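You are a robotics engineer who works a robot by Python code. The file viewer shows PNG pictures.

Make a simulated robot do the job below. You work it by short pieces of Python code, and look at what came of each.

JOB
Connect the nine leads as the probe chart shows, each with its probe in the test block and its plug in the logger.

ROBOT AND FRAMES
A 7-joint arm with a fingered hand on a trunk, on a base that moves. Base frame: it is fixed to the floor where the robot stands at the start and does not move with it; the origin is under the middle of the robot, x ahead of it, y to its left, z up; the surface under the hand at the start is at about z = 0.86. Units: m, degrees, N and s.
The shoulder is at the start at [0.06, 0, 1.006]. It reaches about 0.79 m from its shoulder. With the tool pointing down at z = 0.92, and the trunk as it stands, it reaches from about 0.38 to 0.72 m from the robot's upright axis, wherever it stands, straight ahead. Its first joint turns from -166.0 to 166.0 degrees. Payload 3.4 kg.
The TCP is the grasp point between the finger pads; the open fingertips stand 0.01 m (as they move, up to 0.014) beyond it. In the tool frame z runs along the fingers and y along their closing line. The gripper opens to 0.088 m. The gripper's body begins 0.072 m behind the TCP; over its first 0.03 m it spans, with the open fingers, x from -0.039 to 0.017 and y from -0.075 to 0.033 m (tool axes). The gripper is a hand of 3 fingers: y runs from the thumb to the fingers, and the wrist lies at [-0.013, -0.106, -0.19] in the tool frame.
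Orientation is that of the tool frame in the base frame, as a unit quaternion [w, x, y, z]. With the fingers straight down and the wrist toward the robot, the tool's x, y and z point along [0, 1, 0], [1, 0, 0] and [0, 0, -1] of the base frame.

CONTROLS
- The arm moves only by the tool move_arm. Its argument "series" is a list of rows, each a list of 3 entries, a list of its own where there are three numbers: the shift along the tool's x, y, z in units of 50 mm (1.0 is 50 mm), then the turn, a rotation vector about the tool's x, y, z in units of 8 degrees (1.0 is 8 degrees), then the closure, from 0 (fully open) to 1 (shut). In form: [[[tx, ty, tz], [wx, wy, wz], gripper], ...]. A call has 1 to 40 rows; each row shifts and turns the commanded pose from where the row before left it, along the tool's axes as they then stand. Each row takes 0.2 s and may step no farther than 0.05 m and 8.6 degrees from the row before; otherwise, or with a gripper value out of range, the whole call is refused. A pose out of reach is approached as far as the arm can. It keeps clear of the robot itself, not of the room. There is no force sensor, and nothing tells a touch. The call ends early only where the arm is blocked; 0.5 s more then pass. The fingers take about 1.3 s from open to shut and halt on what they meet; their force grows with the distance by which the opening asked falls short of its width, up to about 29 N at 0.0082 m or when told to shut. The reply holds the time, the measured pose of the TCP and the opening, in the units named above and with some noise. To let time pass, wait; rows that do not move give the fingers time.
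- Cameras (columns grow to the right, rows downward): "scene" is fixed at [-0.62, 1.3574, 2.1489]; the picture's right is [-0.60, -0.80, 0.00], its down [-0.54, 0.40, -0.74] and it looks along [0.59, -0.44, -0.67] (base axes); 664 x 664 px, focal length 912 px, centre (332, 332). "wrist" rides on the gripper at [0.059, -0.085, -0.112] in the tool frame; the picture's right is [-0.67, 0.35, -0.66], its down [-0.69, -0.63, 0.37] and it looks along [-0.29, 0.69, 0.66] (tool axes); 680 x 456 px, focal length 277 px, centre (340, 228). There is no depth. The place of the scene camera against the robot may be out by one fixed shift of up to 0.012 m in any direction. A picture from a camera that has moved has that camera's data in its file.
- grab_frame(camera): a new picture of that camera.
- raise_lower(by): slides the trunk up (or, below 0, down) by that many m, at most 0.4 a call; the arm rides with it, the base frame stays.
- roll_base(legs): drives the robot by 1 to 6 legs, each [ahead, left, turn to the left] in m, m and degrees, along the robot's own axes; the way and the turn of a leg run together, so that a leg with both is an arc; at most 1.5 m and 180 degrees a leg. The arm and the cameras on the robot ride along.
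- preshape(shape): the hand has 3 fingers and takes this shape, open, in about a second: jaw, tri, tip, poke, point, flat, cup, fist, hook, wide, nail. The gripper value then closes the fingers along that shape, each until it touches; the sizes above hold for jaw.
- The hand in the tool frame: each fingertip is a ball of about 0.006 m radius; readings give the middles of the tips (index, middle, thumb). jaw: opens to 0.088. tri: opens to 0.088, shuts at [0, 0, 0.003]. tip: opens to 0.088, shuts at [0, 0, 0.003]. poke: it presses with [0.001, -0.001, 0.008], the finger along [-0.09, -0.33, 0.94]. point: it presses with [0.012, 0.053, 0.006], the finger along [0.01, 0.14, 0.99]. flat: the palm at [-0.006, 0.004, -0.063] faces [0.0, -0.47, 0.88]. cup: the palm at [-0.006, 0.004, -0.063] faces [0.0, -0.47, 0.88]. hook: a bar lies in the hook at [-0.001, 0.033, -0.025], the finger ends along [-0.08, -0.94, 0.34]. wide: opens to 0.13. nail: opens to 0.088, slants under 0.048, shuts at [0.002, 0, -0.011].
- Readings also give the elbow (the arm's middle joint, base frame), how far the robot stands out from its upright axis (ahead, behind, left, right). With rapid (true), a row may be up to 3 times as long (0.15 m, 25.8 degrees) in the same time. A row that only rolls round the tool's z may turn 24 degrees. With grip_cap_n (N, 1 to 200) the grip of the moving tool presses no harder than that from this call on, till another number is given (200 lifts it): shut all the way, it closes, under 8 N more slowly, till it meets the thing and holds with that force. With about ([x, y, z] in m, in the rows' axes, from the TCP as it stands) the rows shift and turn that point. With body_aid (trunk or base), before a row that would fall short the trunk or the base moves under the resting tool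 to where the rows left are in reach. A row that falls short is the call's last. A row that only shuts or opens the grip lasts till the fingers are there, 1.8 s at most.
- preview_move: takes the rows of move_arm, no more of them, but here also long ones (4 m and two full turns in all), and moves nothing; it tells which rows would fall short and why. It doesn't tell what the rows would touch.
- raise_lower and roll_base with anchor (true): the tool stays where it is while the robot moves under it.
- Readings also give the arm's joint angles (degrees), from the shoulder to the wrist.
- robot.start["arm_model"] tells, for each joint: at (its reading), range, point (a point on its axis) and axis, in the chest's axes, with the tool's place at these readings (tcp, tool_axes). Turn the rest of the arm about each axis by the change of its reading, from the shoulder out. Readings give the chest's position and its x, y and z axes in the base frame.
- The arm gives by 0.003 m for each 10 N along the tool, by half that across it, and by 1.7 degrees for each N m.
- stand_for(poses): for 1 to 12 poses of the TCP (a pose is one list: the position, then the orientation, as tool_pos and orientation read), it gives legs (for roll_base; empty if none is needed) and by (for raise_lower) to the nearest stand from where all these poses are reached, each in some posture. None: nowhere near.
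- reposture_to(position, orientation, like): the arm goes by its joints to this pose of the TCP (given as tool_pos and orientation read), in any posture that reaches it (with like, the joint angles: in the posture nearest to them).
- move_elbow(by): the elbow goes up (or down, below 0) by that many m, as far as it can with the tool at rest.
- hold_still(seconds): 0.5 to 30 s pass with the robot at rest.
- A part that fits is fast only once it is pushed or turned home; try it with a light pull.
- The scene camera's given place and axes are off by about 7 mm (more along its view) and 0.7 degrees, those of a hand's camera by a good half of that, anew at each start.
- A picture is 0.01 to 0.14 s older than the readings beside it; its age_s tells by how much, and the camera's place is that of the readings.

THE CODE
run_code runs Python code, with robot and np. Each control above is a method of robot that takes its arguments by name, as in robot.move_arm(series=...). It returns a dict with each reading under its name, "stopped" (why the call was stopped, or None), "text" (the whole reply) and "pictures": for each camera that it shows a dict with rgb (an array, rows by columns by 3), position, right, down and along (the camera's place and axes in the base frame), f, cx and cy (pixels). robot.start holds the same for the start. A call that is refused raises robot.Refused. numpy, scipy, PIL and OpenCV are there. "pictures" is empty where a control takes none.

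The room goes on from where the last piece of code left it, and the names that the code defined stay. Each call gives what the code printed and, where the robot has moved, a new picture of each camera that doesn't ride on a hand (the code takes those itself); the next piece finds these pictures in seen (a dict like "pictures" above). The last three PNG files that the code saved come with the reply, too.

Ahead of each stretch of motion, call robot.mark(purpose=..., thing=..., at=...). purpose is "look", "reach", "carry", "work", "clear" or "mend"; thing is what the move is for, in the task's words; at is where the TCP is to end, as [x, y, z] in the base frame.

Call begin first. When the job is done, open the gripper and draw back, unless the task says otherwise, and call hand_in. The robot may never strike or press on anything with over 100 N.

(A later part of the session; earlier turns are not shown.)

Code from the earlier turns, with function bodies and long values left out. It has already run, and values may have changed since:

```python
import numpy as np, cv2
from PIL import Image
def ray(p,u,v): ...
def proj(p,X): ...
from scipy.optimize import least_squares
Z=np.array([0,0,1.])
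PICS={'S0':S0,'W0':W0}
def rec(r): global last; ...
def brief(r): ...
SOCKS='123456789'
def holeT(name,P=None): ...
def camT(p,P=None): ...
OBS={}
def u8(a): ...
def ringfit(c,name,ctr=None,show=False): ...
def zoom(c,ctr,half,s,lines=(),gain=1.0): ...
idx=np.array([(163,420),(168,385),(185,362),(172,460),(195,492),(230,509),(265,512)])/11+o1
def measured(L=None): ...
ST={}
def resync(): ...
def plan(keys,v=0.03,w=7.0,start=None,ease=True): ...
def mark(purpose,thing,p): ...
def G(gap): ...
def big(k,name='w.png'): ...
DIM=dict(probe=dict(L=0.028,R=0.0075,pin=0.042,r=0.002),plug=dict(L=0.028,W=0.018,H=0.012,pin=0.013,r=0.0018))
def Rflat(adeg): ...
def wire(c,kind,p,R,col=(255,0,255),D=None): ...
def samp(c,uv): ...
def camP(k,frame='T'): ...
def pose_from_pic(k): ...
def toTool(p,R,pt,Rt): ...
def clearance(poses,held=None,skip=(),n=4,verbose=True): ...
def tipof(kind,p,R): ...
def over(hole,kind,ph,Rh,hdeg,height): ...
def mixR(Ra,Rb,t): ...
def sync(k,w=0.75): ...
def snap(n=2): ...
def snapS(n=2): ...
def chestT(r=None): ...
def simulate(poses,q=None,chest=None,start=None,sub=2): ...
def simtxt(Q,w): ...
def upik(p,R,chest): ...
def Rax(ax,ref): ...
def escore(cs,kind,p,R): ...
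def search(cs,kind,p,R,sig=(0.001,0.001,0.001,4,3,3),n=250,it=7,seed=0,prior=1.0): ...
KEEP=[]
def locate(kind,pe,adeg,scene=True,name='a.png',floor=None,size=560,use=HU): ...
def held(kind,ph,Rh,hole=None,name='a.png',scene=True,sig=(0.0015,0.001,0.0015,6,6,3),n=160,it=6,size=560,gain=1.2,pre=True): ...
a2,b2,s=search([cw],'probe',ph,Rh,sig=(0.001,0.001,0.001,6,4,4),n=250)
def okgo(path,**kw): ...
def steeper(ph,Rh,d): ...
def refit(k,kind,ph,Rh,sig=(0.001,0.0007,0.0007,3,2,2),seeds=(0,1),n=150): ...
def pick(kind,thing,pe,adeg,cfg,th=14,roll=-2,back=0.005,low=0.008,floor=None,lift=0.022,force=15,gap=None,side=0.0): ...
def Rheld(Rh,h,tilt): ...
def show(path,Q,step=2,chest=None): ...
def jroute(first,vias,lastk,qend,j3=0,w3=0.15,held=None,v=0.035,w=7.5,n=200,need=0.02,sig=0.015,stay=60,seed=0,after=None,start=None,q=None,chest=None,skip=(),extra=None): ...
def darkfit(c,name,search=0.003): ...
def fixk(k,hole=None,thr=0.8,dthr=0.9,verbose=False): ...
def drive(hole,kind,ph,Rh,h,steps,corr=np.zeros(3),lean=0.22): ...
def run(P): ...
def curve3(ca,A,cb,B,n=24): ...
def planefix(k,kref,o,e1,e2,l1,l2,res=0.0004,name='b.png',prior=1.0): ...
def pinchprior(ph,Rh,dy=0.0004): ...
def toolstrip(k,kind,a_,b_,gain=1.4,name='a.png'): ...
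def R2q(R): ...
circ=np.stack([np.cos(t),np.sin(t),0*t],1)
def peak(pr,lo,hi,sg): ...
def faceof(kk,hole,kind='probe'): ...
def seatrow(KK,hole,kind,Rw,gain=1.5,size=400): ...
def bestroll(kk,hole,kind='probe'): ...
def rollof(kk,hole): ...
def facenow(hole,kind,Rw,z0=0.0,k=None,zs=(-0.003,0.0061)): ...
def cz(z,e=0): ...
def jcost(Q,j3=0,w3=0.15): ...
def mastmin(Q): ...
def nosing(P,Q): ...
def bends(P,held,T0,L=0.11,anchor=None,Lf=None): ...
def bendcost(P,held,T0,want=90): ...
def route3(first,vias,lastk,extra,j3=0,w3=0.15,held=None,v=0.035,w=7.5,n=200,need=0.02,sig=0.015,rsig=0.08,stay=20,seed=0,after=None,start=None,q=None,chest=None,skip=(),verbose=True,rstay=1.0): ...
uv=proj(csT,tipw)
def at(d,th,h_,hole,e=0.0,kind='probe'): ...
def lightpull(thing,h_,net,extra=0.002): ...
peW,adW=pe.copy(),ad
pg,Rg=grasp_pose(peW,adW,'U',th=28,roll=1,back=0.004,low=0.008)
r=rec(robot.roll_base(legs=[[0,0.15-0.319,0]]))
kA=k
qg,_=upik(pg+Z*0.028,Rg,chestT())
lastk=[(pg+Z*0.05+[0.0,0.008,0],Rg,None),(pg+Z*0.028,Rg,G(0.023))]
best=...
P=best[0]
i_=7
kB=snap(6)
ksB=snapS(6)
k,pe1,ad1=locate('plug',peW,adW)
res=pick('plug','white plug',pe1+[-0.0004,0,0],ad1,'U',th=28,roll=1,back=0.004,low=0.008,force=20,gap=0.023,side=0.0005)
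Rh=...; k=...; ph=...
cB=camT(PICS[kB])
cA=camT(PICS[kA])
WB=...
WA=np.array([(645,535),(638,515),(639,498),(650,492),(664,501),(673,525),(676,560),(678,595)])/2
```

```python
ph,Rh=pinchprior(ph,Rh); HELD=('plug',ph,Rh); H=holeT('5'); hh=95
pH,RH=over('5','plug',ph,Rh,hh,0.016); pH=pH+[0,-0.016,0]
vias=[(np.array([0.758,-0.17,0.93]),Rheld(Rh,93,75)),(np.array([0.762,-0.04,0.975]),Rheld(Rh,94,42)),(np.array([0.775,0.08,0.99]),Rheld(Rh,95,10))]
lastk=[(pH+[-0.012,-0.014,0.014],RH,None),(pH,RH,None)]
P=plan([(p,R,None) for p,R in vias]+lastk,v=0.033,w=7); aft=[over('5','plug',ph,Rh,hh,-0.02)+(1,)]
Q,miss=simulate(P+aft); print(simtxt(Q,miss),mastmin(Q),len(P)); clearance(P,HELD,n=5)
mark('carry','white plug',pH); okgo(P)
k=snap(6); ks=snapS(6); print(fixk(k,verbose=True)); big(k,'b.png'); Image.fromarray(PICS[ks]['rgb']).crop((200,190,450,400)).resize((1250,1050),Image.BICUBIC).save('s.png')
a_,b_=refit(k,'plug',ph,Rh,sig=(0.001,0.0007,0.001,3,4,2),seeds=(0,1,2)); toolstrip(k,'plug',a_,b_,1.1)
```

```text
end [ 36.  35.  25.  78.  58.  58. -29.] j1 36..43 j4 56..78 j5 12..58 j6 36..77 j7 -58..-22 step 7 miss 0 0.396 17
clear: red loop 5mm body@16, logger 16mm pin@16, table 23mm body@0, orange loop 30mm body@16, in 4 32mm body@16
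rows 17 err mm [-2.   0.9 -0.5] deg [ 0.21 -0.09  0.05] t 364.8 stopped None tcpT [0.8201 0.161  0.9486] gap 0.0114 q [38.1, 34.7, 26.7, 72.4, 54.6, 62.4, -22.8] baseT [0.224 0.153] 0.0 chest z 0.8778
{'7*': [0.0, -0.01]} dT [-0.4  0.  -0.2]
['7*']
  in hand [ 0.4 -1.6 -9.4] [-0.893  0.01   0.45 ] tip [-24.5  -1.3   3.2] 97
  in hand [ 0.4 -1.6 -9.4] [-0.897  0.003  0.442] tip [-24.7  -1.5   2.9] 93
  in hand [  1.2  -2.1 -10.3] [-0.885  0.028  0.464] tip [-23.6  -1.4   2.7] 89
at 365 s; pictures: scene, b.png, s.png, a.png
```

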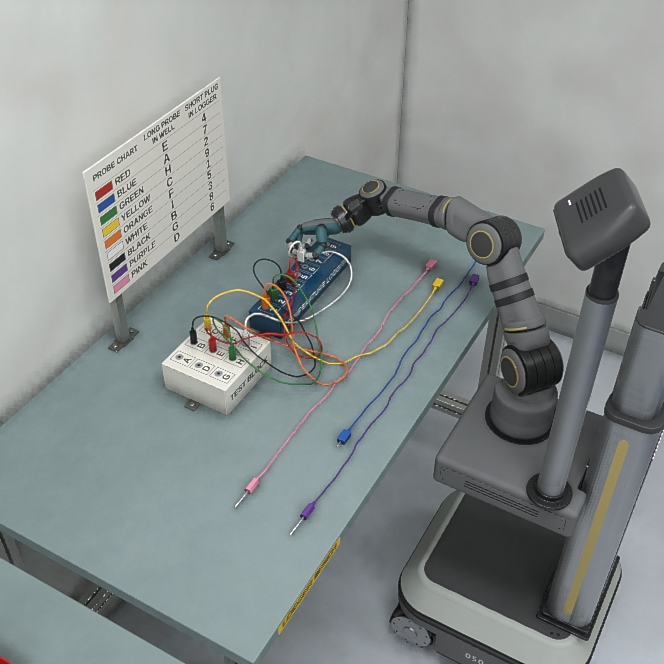

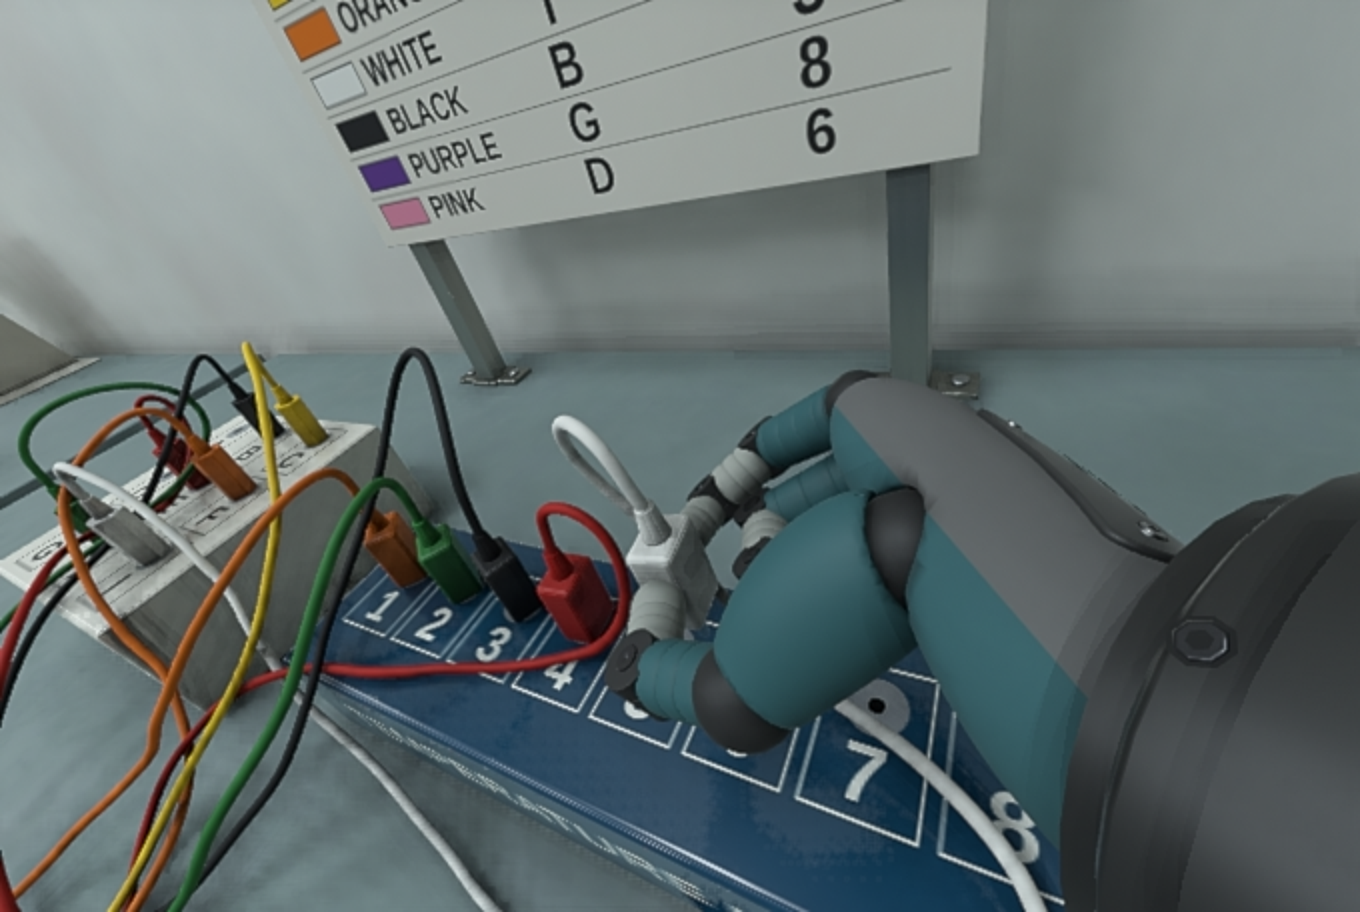

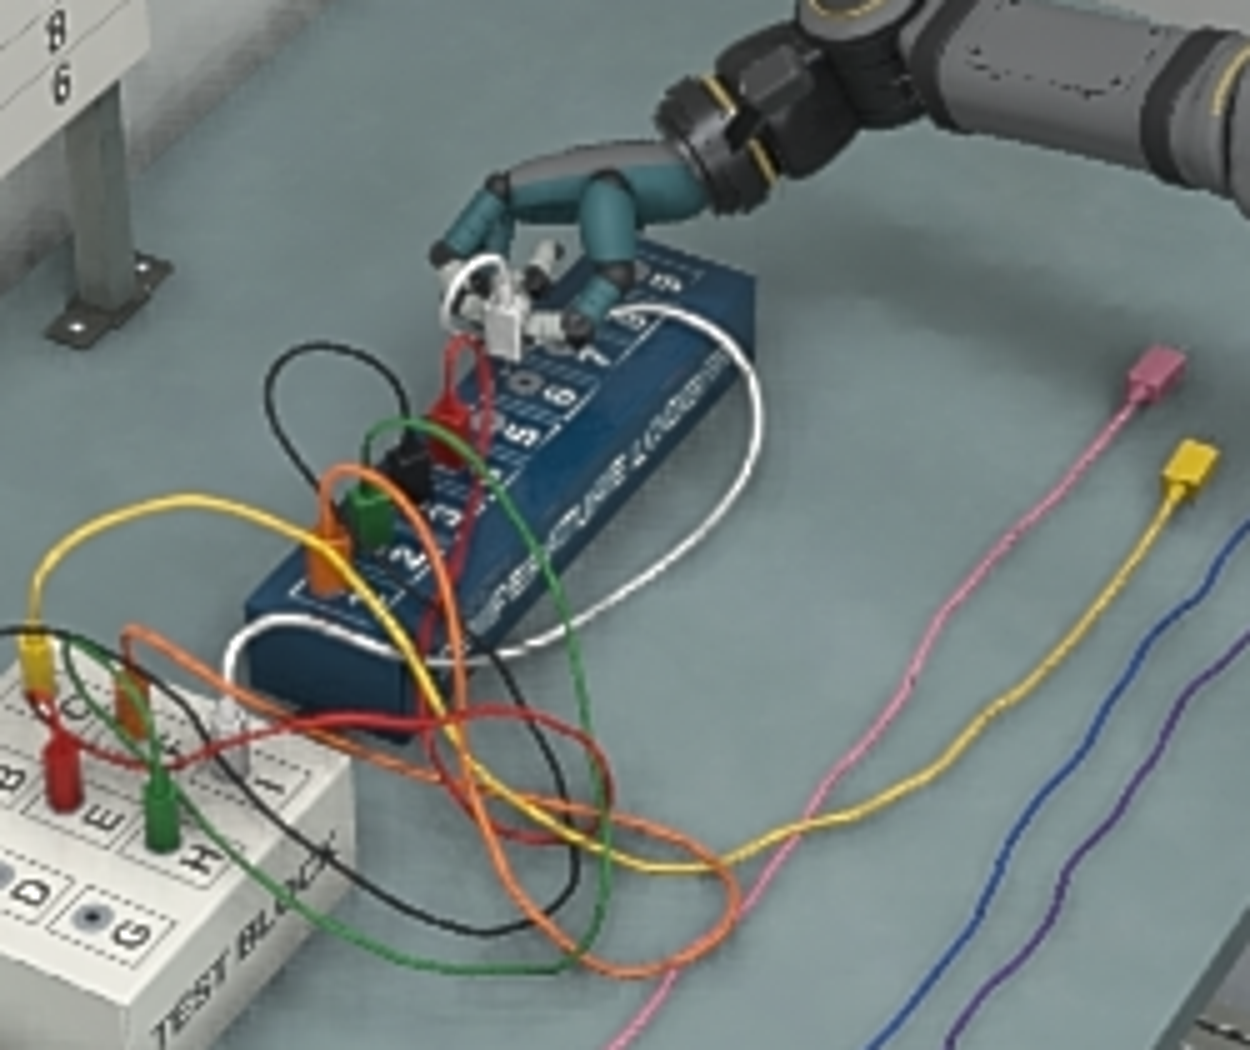

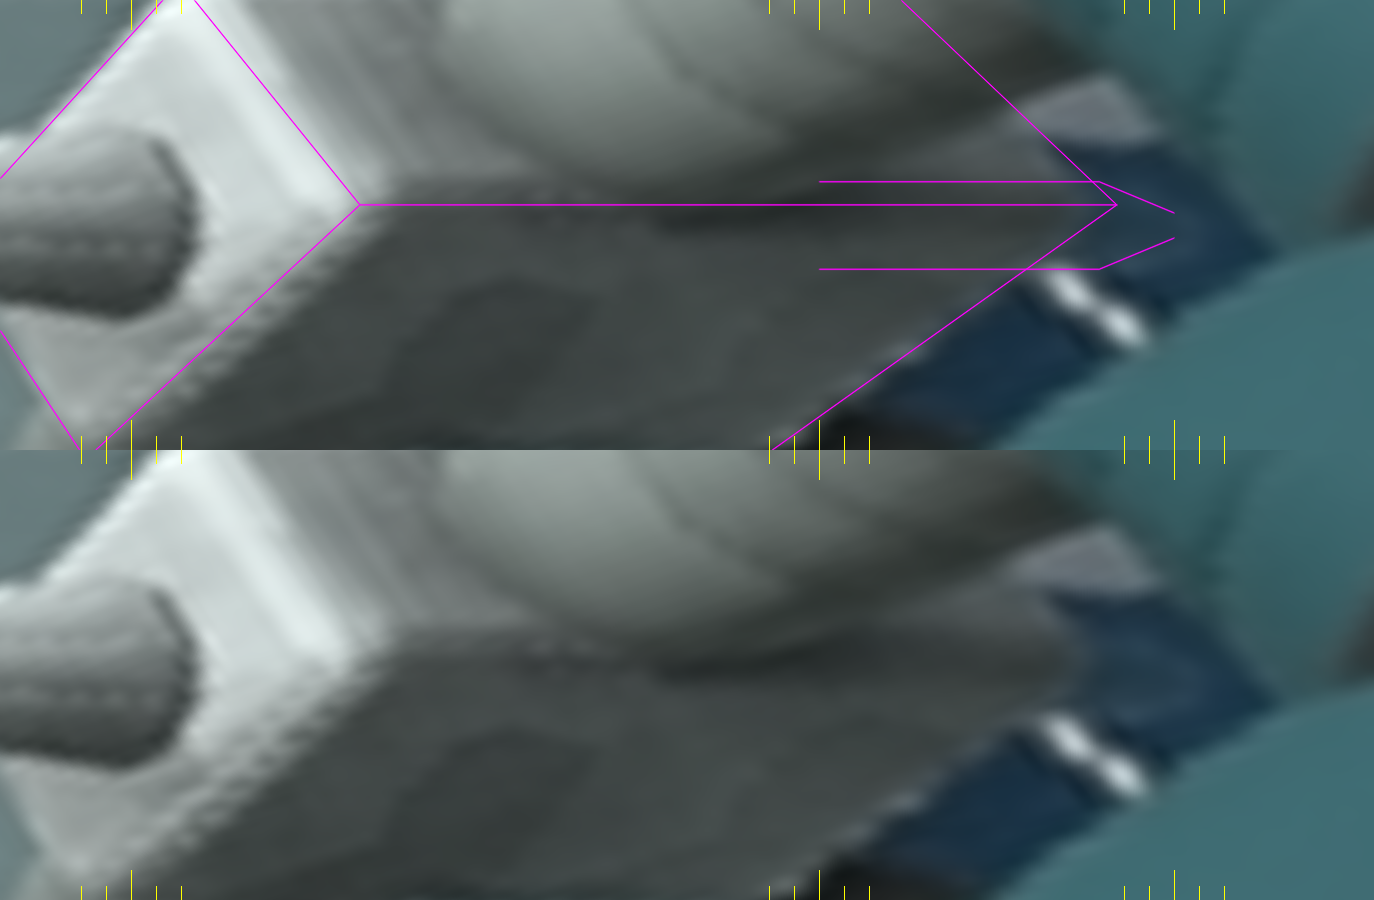

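```python
def logtop(k,kref,u1=0.30,l=0.26,n0=0.769,w=0.036,**kw): planefix(k,kref,[n0+w,u1,0.9096],[0,-1,0],[-1,0,0],l,w,**kw)
logtop(k,kB,u1=0.25,l=0.18,name='b.png')
cwT=camT(PICS[k]); csT=camT(PICS[ks]); pt,Rt=pose_from_pic(k); print('pic-cmd',((pt-ST['p'])*1e3).round(1),'tip-hole',((pt+Rt@tipof('plug',a_,b_)-H)*1e3).round(1))
W1=np.array([(645,505),(615,468),(585,432),(565,421),(557,432),(572,460),(600,485),(630,508),(735,605),(838,705),(900,745),(960,797),(1005,850),(1035,905)])/2
S1=np.array([(503,290),(502,268),(488,259),(468,270),(452,292),(450,320),(480,335),(550,325),(615,313),(660,311),(705,325),(742,360),(758,410),(750,465),(715,520),(660,570),(580,622),(500,655)])/5+[200,190]
print(curve3(cwT,W1,csT,S1,n=30).round(3).tolist())
for X in [(500,655),(580,622),(660,570),(715,520)]:
    d=ray(csT,*(np.array(X)/5+[200,190])); print((csT['position']+d*(0.8615-csT['position'][2])/d[2]).round(3))
```

```text
dT [-1.11 -0.02  0.63] cost 0.322 -> 0.251
pic-cmd [-1.   0.7 -0.4] tip-hole [ -1.9 -17.1  15.4]
[[0.82, 0.159, 0.976], [0.821, 0.161, 0.992], [0.817, 0.169, 0.999], [0.828, 0.172, 0.993], [0.827, 0.175, 0.996], [0.835, 0.176, 0.98], [0.83, 0.184, 0.988], [0.838, 0.172, 0.961], [0.834, 0.18, 0.968], [0.833, 0.16, 0.948], [0.827, 0.145, 0.941], [0.819, 0.132, 0.938], [0.812, 0.12, 0.937], [0.807, 0.102, 0.93], [0.803, 0.084, 0.923], [0.794, 0.073, 0.919], [0.865, 0.043, 0.673], [0.878, 0.048, 0.664], [0.89, 0.055, 0.658]]
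[0.767 0.253 0.861]
[0.748 0.217 0.861]
[0.736 0.169 0.861]
[0.731 0.126 0.861]
at 365 s; pictures: b.png
```

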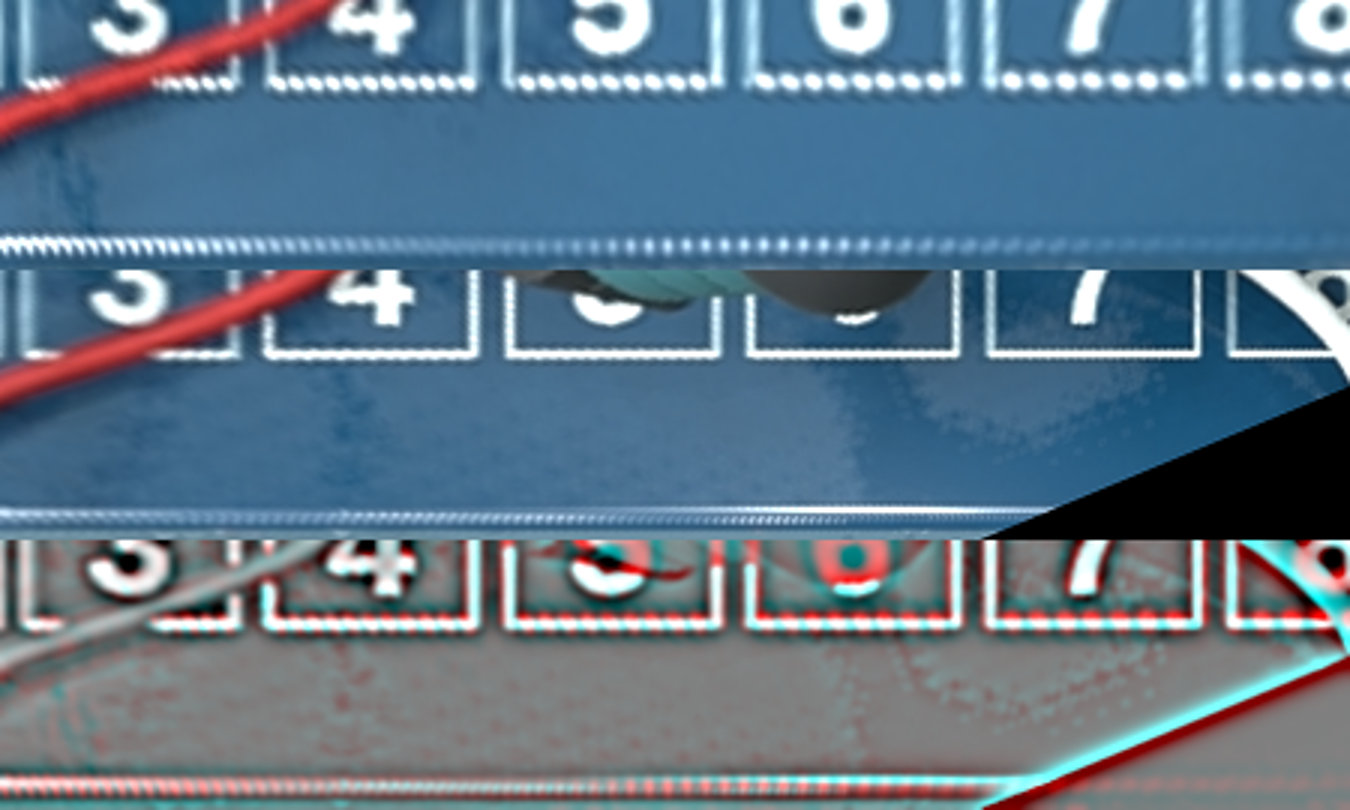

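```python
p_,R_=pt+Rt@a_,Rt@b_
Image.fromarray(np.hstack([zoom(cwT,proj(cwT,p_)+[8,-8],50,7,(),1.8),zoom(csT,proj(csT,p_),25,14,(),1.0)])).save('a.png')
```

```text
at 365 s; pictures: a.png
```

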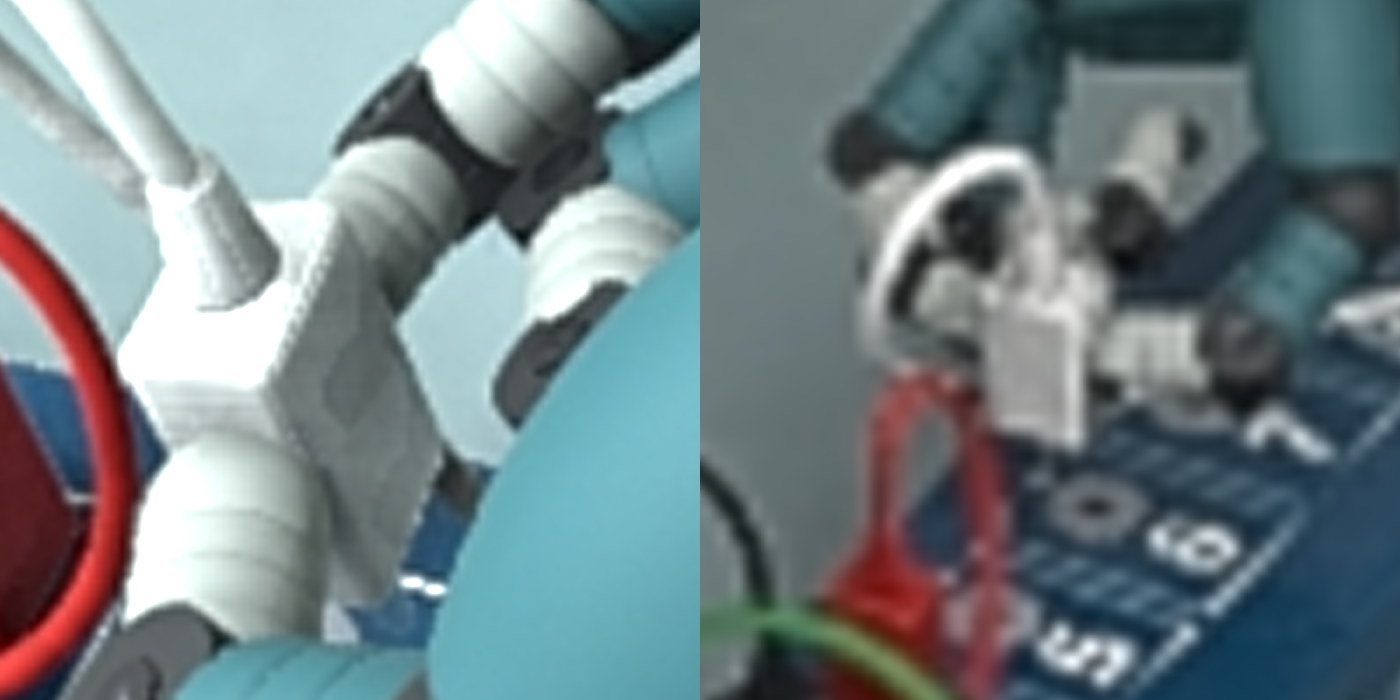

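```python
for kk in [a for a in PICS if a[0]=='W']:
    rs_=[h_ for h_ in SOCKS if (kk,h_) in OBS]
    if len(rs_)>=3:
        c=camT(PICS[kk]); v=c['position']-holeT('6'); print(kk,rs_,round(np.linalg.norm(v),3),'elev',round(np.degrees(np.arcsin(v[2]/np.linalg.norm(v)))),end=' | ')
res=0.0002; a=np.arange(0,0.31,res); b=np.arange(0,0.07,res); X=np.array([0.845,0.322,0.9096])+a[None,:,None]*np.array([0,-1,0])+b[:,None,None]*np.array([-1,0,0])
Image.fromarray(np.vstack([u8(1.3*samp(camT(PICS[kk]),proj(camT(PICS[kk]),X))) for kk in (kB,k)])).save('a.png')
```

```text
W1 ['1', '2', '3', '4', '7'] 0.53 elev 40 | W2 ['6', '7', '8', '9'] 0.563 elev 37 | W6 ['1', '2', '3', '4', '5', '6', '7'] 0.39 elev 19 | W7 ['1', '2', '4'] 0.394 elev 16 | W10 ['1', '2', '4', '6'] 0.396 elev 16 | W23 ['1', '2', '3'] 0.404 elev 17 | W51 ['4', '5', '6'] 0.197 elev 10 | W59 ['3', '4', '5', '6', '7'] 0.188 elev 12 | W74 ['7', '8', '9'] 0.247 elev 34 | W75 ['7', '8', '9'] 0.242 elev 32 | W76 ['1', '8', '9'] 0.234 elev 32 | W77 ['1', '8', '9'] 0.234 elev 32 | W78 ['1', '8', '9'] 0.235 elev 32 | W82 ['1', '2', '5'] 0.209 elev 17 | W83 ['1', '2', '5'] 0.209 elev 17 | W143 ['6', '7', '8', '9'] 0.491 elev 29 | W146 ['7', '8', '9'] 0.483 elev 27 | W152 ['6', '7', '8', '9'] 0.515 elev 31 | W154 ['5', '6', '7', '8', '9'] 0.325 elev 58 | def picfix(k,sig=0.12):
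    """place of one picture from the rings it shows"""
    hs=[b for a,b in OBS if a==k]; H=np.array([holeT(h) for h in hs]); U=np.array([OBS[(k,h)] for h in hs])
at 365 s; pictures: a.png
```

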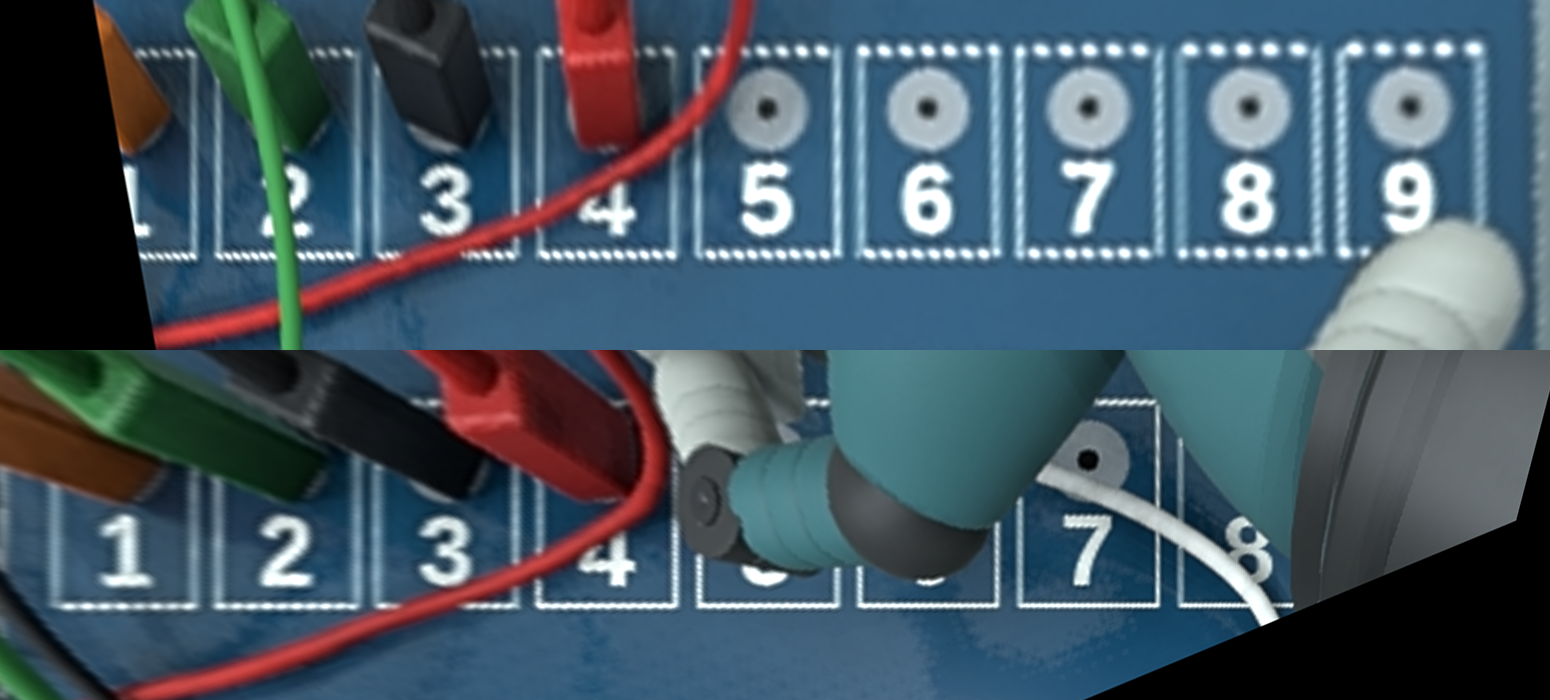

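```python
BOX=dict(hw=0.0141,fr=0.0295,du=0.0,dz=0.0)
def boxpts(B=None):
    B=B or BOX; X=[];N=[]
    for s_ in SOCKS:
        c=holeT(s_)+[0,B['du'],B['dz']]
        for sg in (1,-1):
            for t in np.arange(-0.027,0.009,0.002): X.append(c+[t,sg*B['hw'],0]); N.append([0,1,0])
        for t in np.arange(-0.012,0.0121,0.001): X.append(c+[-B['fr'],t,0]); N.append([1,0,0])
    return np.array(X),np.array(N,float)
def lineobs(k,B=None,rng=0.0014):
    """where the white box lines are seen: rays and the lines they belong to"""
    c=camT(PICS[k]); X,N=boxpts(B); ts=np.arange(-rng-0.0008,rng+0.00081,0.0001); T_=np.cross(N,Z)
    uv=proj(c,X[:,None,None,:]+ts[None,:,None,None]*N[:,None,None,:]+np.array([-0.0007,0,0.0007])[None,None,:,None]*T_[:,None,None,:]); I=samp(c,uv).mean(2).astype(float); out=[]
    for i in range(len(X)):
        if not((uv[i,...,0]>6).all() and (uv[i,...,0]<674).all() and (uv[i,...,1]>6).all() and (uv[i,...,1]<450).all()): continue
        g=I[i,:,0]; j=g.argmax(); lo=max(g[:4].mean(),g[-4:].mean()); e=np.r_[I[i,:3],I[i,-3:]]
        if abs(ts[j])>rng or g[j]-lo<22 or (e[:,2]-e[:,0]).min()<12 or lo>75: continue
        w=np.clip(g-(lo+0.35*(g[j]-lo)),0,None); t=(w@ts)/w.sum(); out.append((i,proj(c,X[i]+t*N[i])))
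    return np.array([o[0] for o in out]),np.array([o[1] for o in out])
def lineres(k,idx,uv,B=None):
    c=camT(PICS[k]); X,N=boxpts(B); X=X[idx];N=N[idx]; a=proj(c,X); t=proj(c,X+np.cross(N,Z)*0.001)-a; t/=np.linalg.norm(t,axis=1)[:,None]; d=uv-a
    return d[:,0]*t[:,1]-d[:,1]*t[:,0]
def boxfix(k,verbose=True):
    PICS[k].setdefault('dT',np.zeros(3))
    for it in range(3):
        idx,uv=lineobs(k)
        def f(x): PICS[k]['dT']=x*1e-3; return np.r_[lineres(k,idx,uv)/0.3,x/1.5]
        s=least_squares(f,PICS[k]['dT']*1e3,loss='soft_l1'); r=f(s.x)[:-3]*0.3
    cov=np.linalg.inv(s.jac.T@s.jac)
    if verbose: print(k,'lines',len(idx),'dT',s.x.round(2),'+-',np.sqrt(np.diag(cov)).round(2),'rms px',r.std().round(2))
idx,uv=lineobs(kB)
def f(x): return lineres(kB,idx,uv,dict(hw=x[0]*1e-3,fr=x[1]*1e-3,du=x[2]*1e-3,dz=0.0))/0.2
s=least_squares(f,[14.1,29.5,0],loss='soft_l1'); print(len(idx),s.x.round(2),(f(s.x)*0.2).std().round(2)); BOX.update(hw=s.x[0]*1e-3,fr=s.x[1]*1e-3,du=s.x[2]*1e-3)
boxfix(k); c=camT(PICS[k]); print(darkfit(c,'7')[1:],ringfit(c,'7'))
pt,Rt=pose_from_pic(k); print('pic-cmd',((pt-ST['p'])*1e3).round(1),'tip-hole',((pt+Rt@tipof('plug',a_,b_)-H)*1e3).round(1))
```

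```text
Traceback (most recent call last):
  File "code293", line 31, in <module>
    idx,uv=lineobs(kB)
           ~~~~~~~^^^^
  File "code293", line 13, in lineobs
    uv=proj(c,X[:,None,None,:]+ts[None,:,None,None]*N[:,None,None,:]+np.array([-0.0007,0,0.0007])[None,None,:,None]*T_[:,None,None,:]); I=samp(c,uv).mean(2).astype(float); out=[]
                                                                                                                                          ~~~~^^^^^^
  File "code16", line 4, in samp
    return cv2.remap(src,(uv[...,0]-0.5).astype(np.float32),(uv[...,1]-0.5).astype(np.float32),cv2.INTER_CUBIC)
           ~~~~~~~~~^^^^^^^^^^^^^^^^^^^^^^^^^^^^^^^^^^^^^^^^^^^^^^^^^^^^^^^^^^^^^^^^^^^^^^^^^^^^^^^^^^^^^^^^^^^
cv2.error: OpenCV(4.12.0) /io/opencv/modules/imgproc/src/imgwarp.cpp:1821: error: (-215:Assertion failed) ((map1.type() == CV_32FC2 || map1.type() == CV_16SC2) && map2.empty()) || (map1.type() == CV_32FC1 && map2.type() == CV_32FC1) in function 'remap'
at 365 s; pictures: none, as the robot has not moved
```

```python
def lineobs(k,B=None,rng=0.0014):
    """where the white box lines are seen"""
    c=camT(PICS[k]); X,N=boxpts(B); ts=np.arange(-rng-0.0008,rng+0.00081,0.0001); T_=np.cross(N,Z)
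    uv=proj(c,X[:,None,None,:]+ts[None,:,None,None]*N[:,None,None,:]+np.array([-0.0007,0,0.0007])[None,None,:,None]*T_[:,None,None,:]); I=samp(c,uv.reshape(len(X),-1,2)).reshape(uv.shape[:3]+(3,)).mean(2).astype(float); out=[]
    for i in range(len(X)):
        if not((uv[i,...,0]>6).all() and (uv[i,...,0]<674).all() and (uv[i,...,1]>6).all() and (uv[i,...,1]<450).all()): continue
        g=I[i,:,0]; j=g.argmax(); lo=max(g[:4].mean(),g[-4:].mean()); e=np.r_[I[i,:3],I[i,-3:]]
        if abs(ts[j])>rng or g[j]-lo<22 or (e[:,2]-e[:,0]).min()<12 or lo>75: continue
        w=np.clip(g-(lo+0.35*(g[j]-lo)),0,None); t=(w@ts)/w.sum(); out.append((i,proj(c,X[i]+t*N[i])))
    return np.array([o[0] for o in out]),np.array([o[1] for o in out])
idx,uv=lineobs(kB)
def f(x): return lineres(kB,idx,uv,dict(hw=x[0]*1e-3,fr=x[1]*1e-3,du=x[2]*1e-3,dz=0.0))/0.2
s=least_squares(f,[14.1,29.5,0],loss='soft_l1'); print(len(idx),s.x.round(2),(f(s.x)*0.2).std().round(2)); BOX.update(hw=s.x[0]*1e-3,fr=s.x[1]*1e-3,du=s.x[2]*1e-3)
boxfix(k); c=camT(PICS[k]); print(darkfit(c,'7')[1:],ringfit(c,'7'))
pt,Rt=pose_from_pic(k); print('pic-cmd',((pt-ST['p'])*1e3).round(1),'tip-hole',((pt+Rt@tipof('plug',a_,b_)-H)*1e3).round(1))
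```

```text
417 [13.73 28.88  0.03] 0.26
W157 lines 306 dT [-0.8   0.03  0.54] +- [0.02 0.02 0.05] rms px 0.2
(array([-0.00015,  0.00015]), 0.9284178614616394) (array([438.51634337, 353.88220284]), array([-0.00045026,  0.00002257]), np.float64(0.4109078811203155))
pic-cmd [-0.7  0.7 -0.5] tip-hole [ -1.6 -17.1  15.3]
at 365 s; pictures: none, as the robot has not moved
```

```python
ph,Rh=a_,b_; sync(k,0.9); hh=90
p1,R1=over('5','plug',ph,Rh,hh,0.0025); path=plan([(p1+[0,-0.004,0.003],mixR(ST['R'],R1,0.85),None),(p1,R1,None)],v=0.008,w=2.5)
mark('carry','white plug',p1); okgo(path,fuse=0)
def aimU(hole,ph,Rh,name='a.png',fit=True):
    k=snap(6); boxfix(k); a,b=refit(k,'plug',ph,Rh,sig=(0.0006,0.0004,0.0006,2,3,1.5),seeds=(0,1,2)) if fit else (ph,Rh)
    pt,Rt=pose_from_pic(k); p,R=pt+Rt@a,Rt@b; H_=holeT(hole); c=camT(PICS[k]); ks=snapS(6); cs_=camT(PICS[ks])
    print(k,'pic-cmd',((pt-ST['p'])*1e3).round(1),'meas-cmd',((measured()[0]-ST['p'])*1e3).round(1),'tip - hole',((tipof('plug',p,R)-H_)*1e3).round(1),'axis',R[:,0].round(3),'theta',round(np.degrees(np.arcsin(b[2,0])),1))
    cols=[]
    for cc,hf,sc,g in [(c,36,8,1.5),(cs_,14.4,20,1.1)]:
        L=wire(cc,'plug',p,R)+[(proj(cc,H_+0.0021*circ),(0,255,255)),(proj(cc,H_+0.008*circ),(0,255,255))]; ctr=proj(cc,H_+[0,0,0.016])
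        cols.append(np.vstack([zoom(cc,ctr,hf,sc,L,g)[:575,:575],zoom(cc,ctr,hf,sc,(),g)[:575,:575]]))
    Image.fromarray(np.hstack(cols)).save(name); return k,a,b
k,a_,b_=aimU('5',ph,Rh); big(k,'b.png')
```

```text
rows 5 err mm [ 1.3 -0.6  0.4] deg [-0.11  0.1   0.05] t 366.4 stopped None tcpT [0.8262 0.1749 0.936 ] gap 0.0114 q [39.5, 32.1, 28.8, 81.2, 61.4, 55.0, -25.7] baseT [0.224 0.153] 0.0 chest z 0.8778
W158 lines 262 dT [-0.31 -1.27  0.1 ] +- [0.02 0.03 0.05] rms px 0.19
  in hand [ 0.5 -1.7 -9.7] [-0.896  0.016  0.444] tip [-24.6  -1.2   2.7] 89
  in hand [ 0.5 -1.8 -9.8] [-0.896  0.015  0.444] tip [-24.5  -1.3   2.6] 89
  in hand [ 0.5 -1.8 -9.8] [-0.895  0.016  0.445] tip [-24.5  -1.3   2.6] 89
W158 pic-cmd [ 0.9 -0.7  0.6] meas-cmd [ 1.3 -0.6  0.4] tip - hole [ 1.  -1.1  3.3] axis [ 0.008 -0.004 -1.   ] theta 26.4
at 366 s; pictures: scene, a.png, b.png
```

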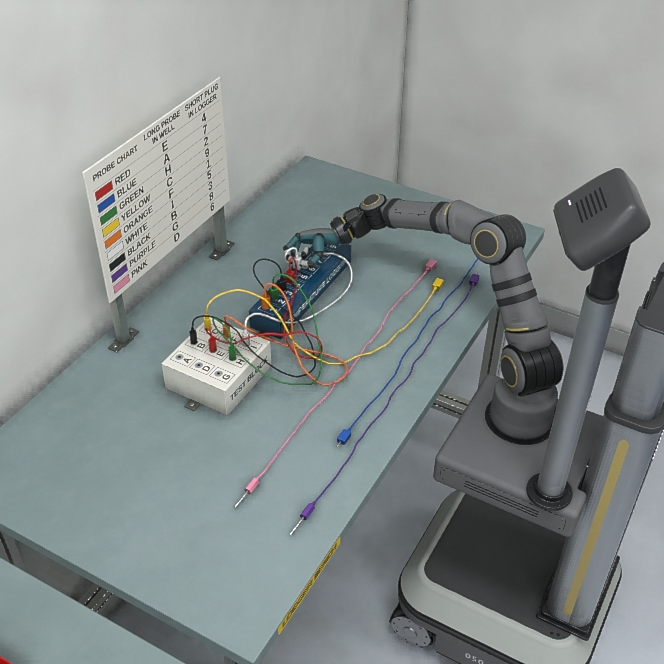

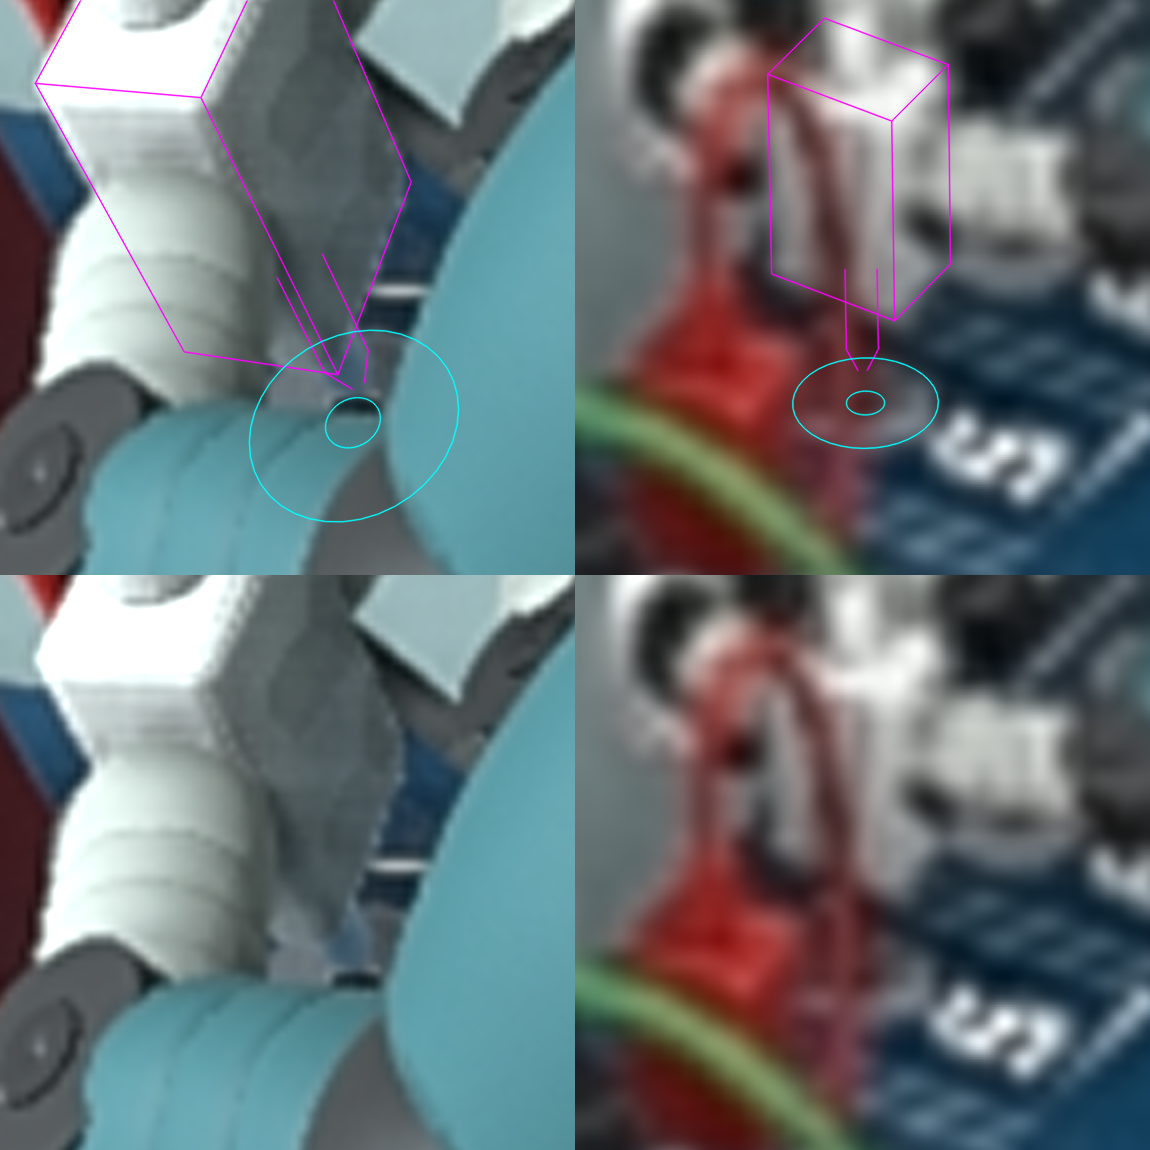

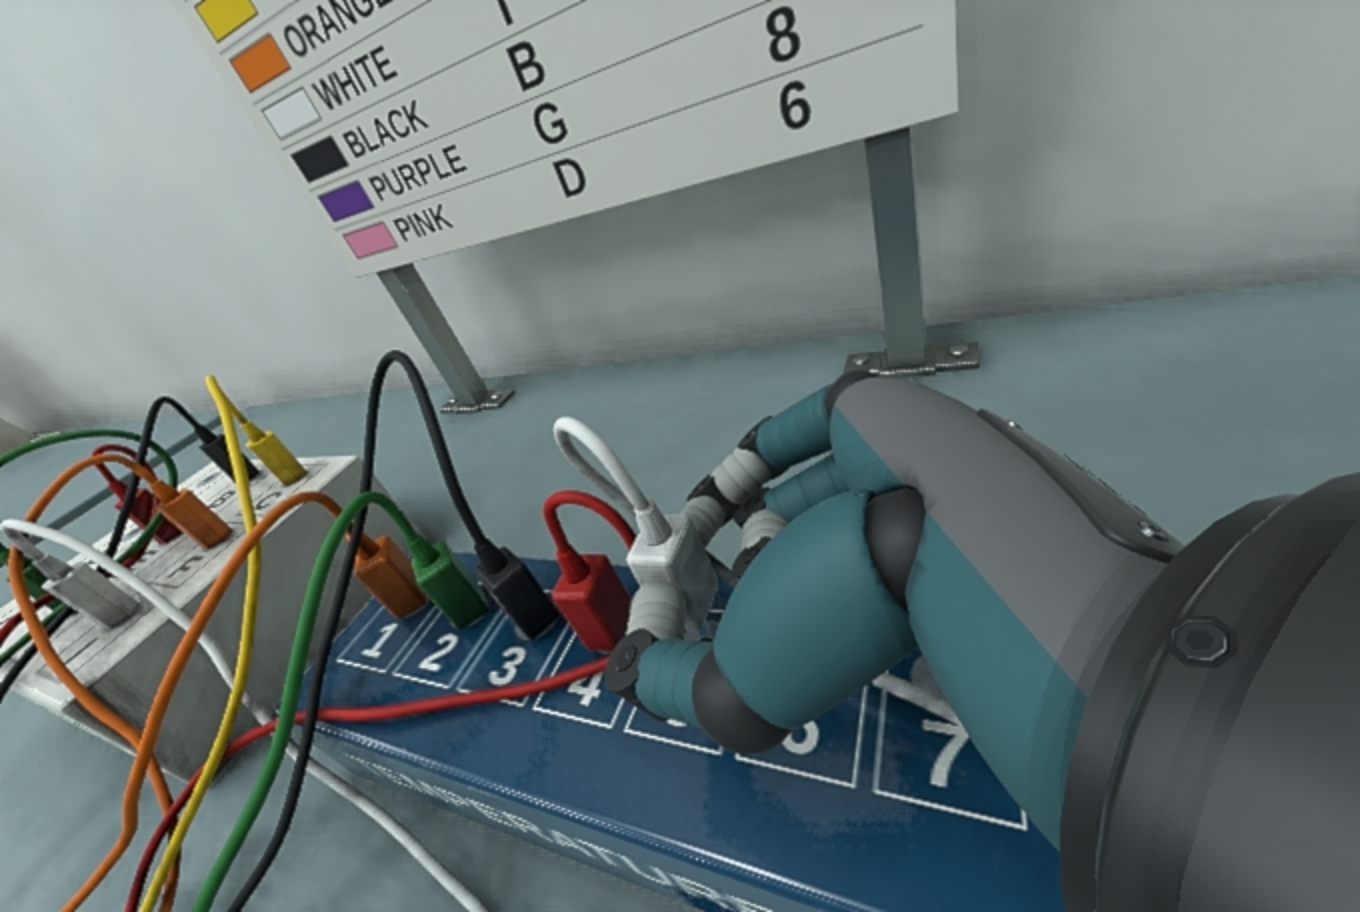

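```python
ph,Rh=a_,b_; p0_=ST['p'].copy(); mv=np.array([-0.0008,0.0011,0])
mark('work','white plug into socket 5',p0_+mv-Z*0.008); run([(p0_+mv,ST['R'],1.0),(p0_+mv-Z*0.004,ST['R'],1.0),(p0_+mv-Z*0.0082,ST['R'],1.0)])
k,a_,b_=aimU('5',ph,Rh)
```

```text
lag [ 0.2 -0.8  1. ] [-0.1  -0.01  0.04] t 367.6 stopped None tcpT [0.8238 0.1767 0.9286] gap 0.0115 q [39.8, 32.5, 29.0, 82.4, 62.0, 54.3, -27.2] baseT [0.224 0.153] 0.0 chest z 0.8778
[[0.0031, 0.0099, -0.0098], [-0.0067, -0.0023, -0.049], [0.0032, -0.0135, -0.0116]]
W159 lines 240 dT [ 0.15 -0.32  0.08] +- [0.03 0.04 0.05] rms px 0.19
  in hand [  1.3  -1.9 -10.2] [-0.899  0.017  0.438] tip [-23.8  -1.5   2.1] 79
  in hand [ 1.2 -1.8 -9.9] [-0.896  0.019  0.444] tip [-23.8  -1.2   2.5] 75
  in hand [  1.3  -1.8 -10. ] [-0.898  0.016  0.44 ] tip [-23.8  -1.4   2.3] 79
W159 pic-cmd [ 0.7 -0.8  0.8] meas-cmd [ 0.2 -0.8  1. ] tip - hole [-0.1 -0.1 -3.8] axis [ 0.01  -0.007 -1.   ] theta 26.2
at 368 s; pictures: scene, a.png
```

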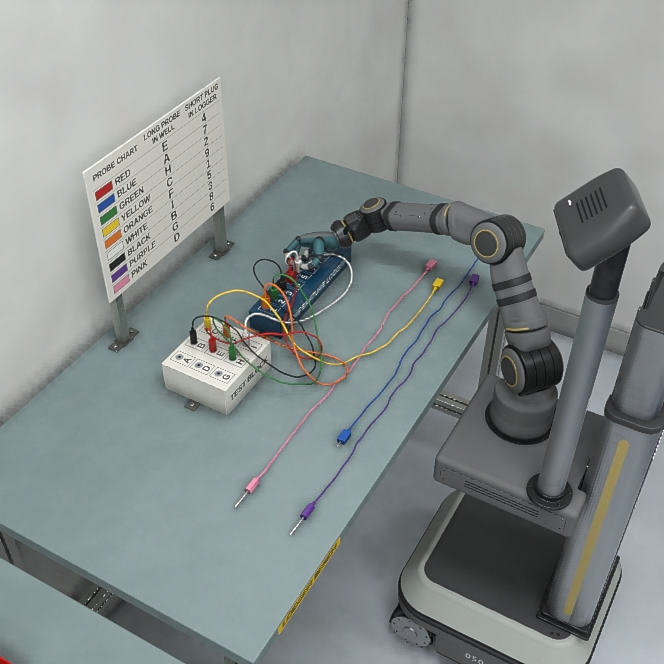

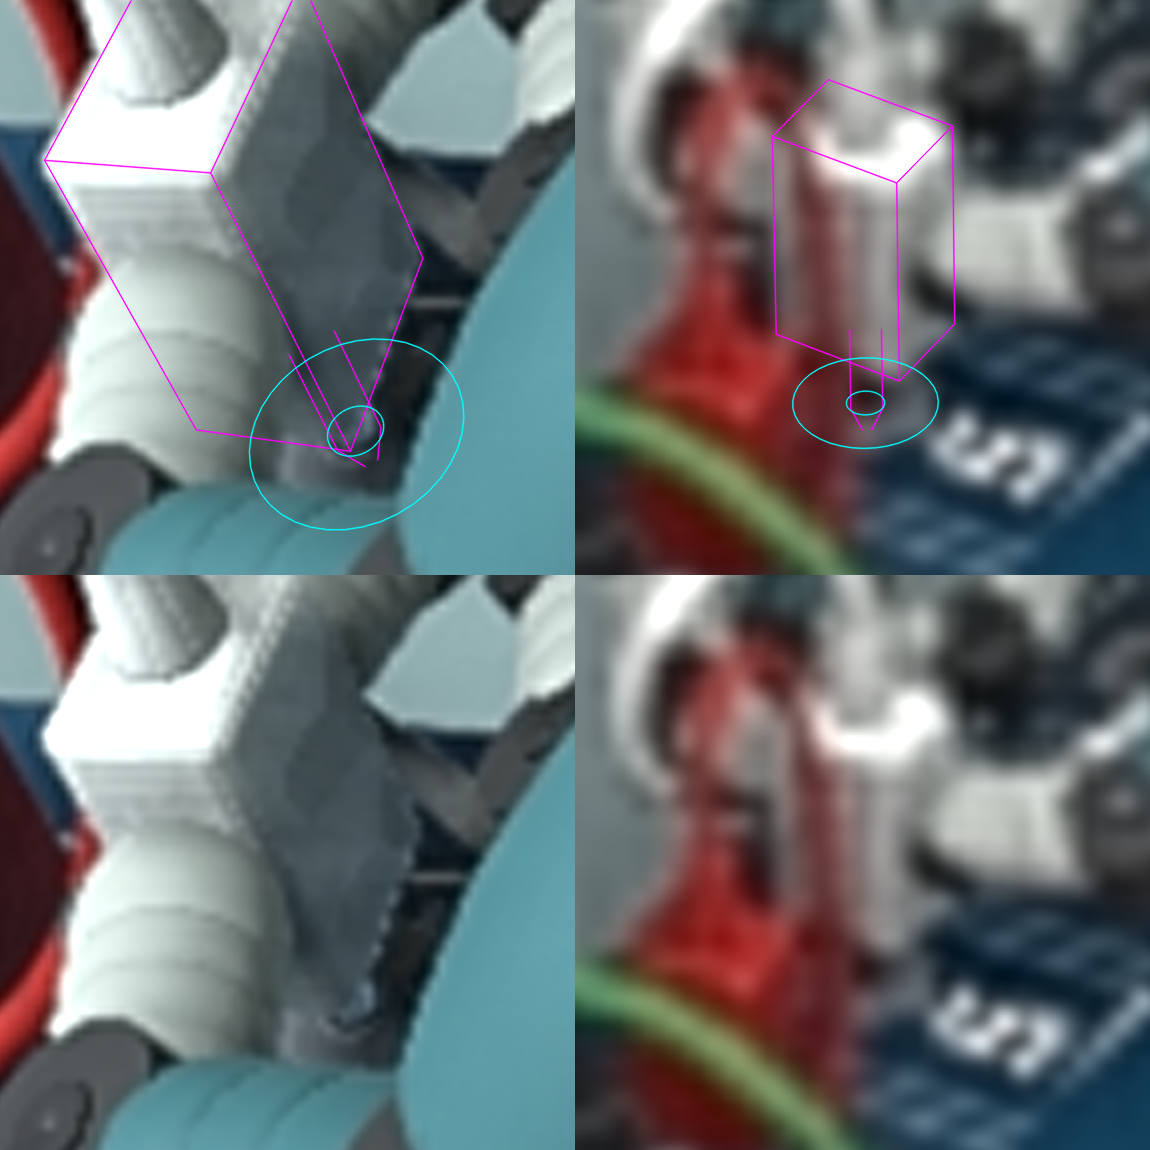

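```python
base=np.array([0.0008,-0.0007,0.0005]); corr=-base
P=drive('5','plug',ph,Rh,hh,[(0.0065,0.002,0.5),(0.008,0.0045,1.5),(0.0105,0.006,2.5),(0.013,0.0065,3.5),(0.0142,0.0075,4),(0.0142,0.0095,4)],corr)
clearance([(P[-1][0]+Z*0.0075,P[-1][1],1)],None,skip=[b[0] for b in KEEP],n=3)
mark('work','white plug into socket 5',P[-1][0]+Z*0.0075); run(P)
def seatU(hole,ph,Rh,name='a.png'):
    k=snap(6); boxfix(k); H_=holeT(hole); cw=camP(k); pt,Rt=pose_from_pic(k); L=DIM['plug']['L']/2; Rw=Rax(-Z,Rt@Rh)
    zs=np.arange(-0.002,0.009,0.00025); z0=zs[int(np.argmax([escore([cw],'plug',H_+Z*(L+z_),Rw) for z_ in zs]))]
    out=[search([cw],'plug',H_+Z*(L+z_),Rw,sig=(0.0012,0.0003,0.0003,4,1.5,1.5),n=120,it=5,seed=i) for i,z_ in enumerate((z0,0.0))]
    pw,Rw2,s=max(out,key=lambda t:t[2]); face=pw+Rw2[:,0]*L-H_; a,b=toTool(pw,Rw2,pt,Rt)
    print(k,'net lag',((0.7*pt+0.3*measured()[0]-ST['p']-base)*1e3).round(1),'face - hole',(face*1e3).round(1),'axis',Rw2[:,0].round(3),'in hand',(a*1e3).round(1),'score',round(s))
    cols=[]; Rs=Rax(-Z,Rw2)
    for c,g in [(cw,1.5),(camT(PICS[snapS(6)]),1.1)]:
        half=c['f']*0.024/((pw-c['position'])@c['along']); s_=280/half+1e-6
        cols.append(np.vstack([zoom(c,proj(c,H_+Z*L),half,s_,w_,g)[:560,:560] for w_ in (wire(c,'plug',H_+Z*L,Rs)[:-4],())]))
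    Image.fromarray(np.hstack(cols)).save(name); return k,face
phs,Rhs=steeper(ph,Rh,4); k,face=seatU('5',phs,Rhs); big(k,'b.png')
```

```text
clear: logger 4mm mpip@0, in 4 13mm itip@0, tail 4 20mm itip@0
lag [-0.3 -3.2  7.6] [ 0.15 -0.54 -0.17] t 369.2 stopped None tcpT [0.8235 0.1762 0.9169] gap 0.0116 q [38.8, 32.0, 28.2, 83.5, 60.3, 52.1, -28.6] baseT [0.224 0.153] 0.0 chest z 0.8772
[[0.0033, 0.0099, -0.0104], [-0.0067, -0.0023, -0.049], [0.0043, -0.0143, -0.0119]]
W160 lines 213 dT [0.21 0.63 1.26] +- [0.03 0.04 0.05] rms px 0.24
W160 net lag [-0.7 -2.2  7.1] face - hole [-0.2 -0.2  0.7] axis [ 0.029 -0.001 -1.   ] in hand [  3.2  -1.7 -11.2] score 84
at 369 s; pictures: scene, a.png, b.png
```

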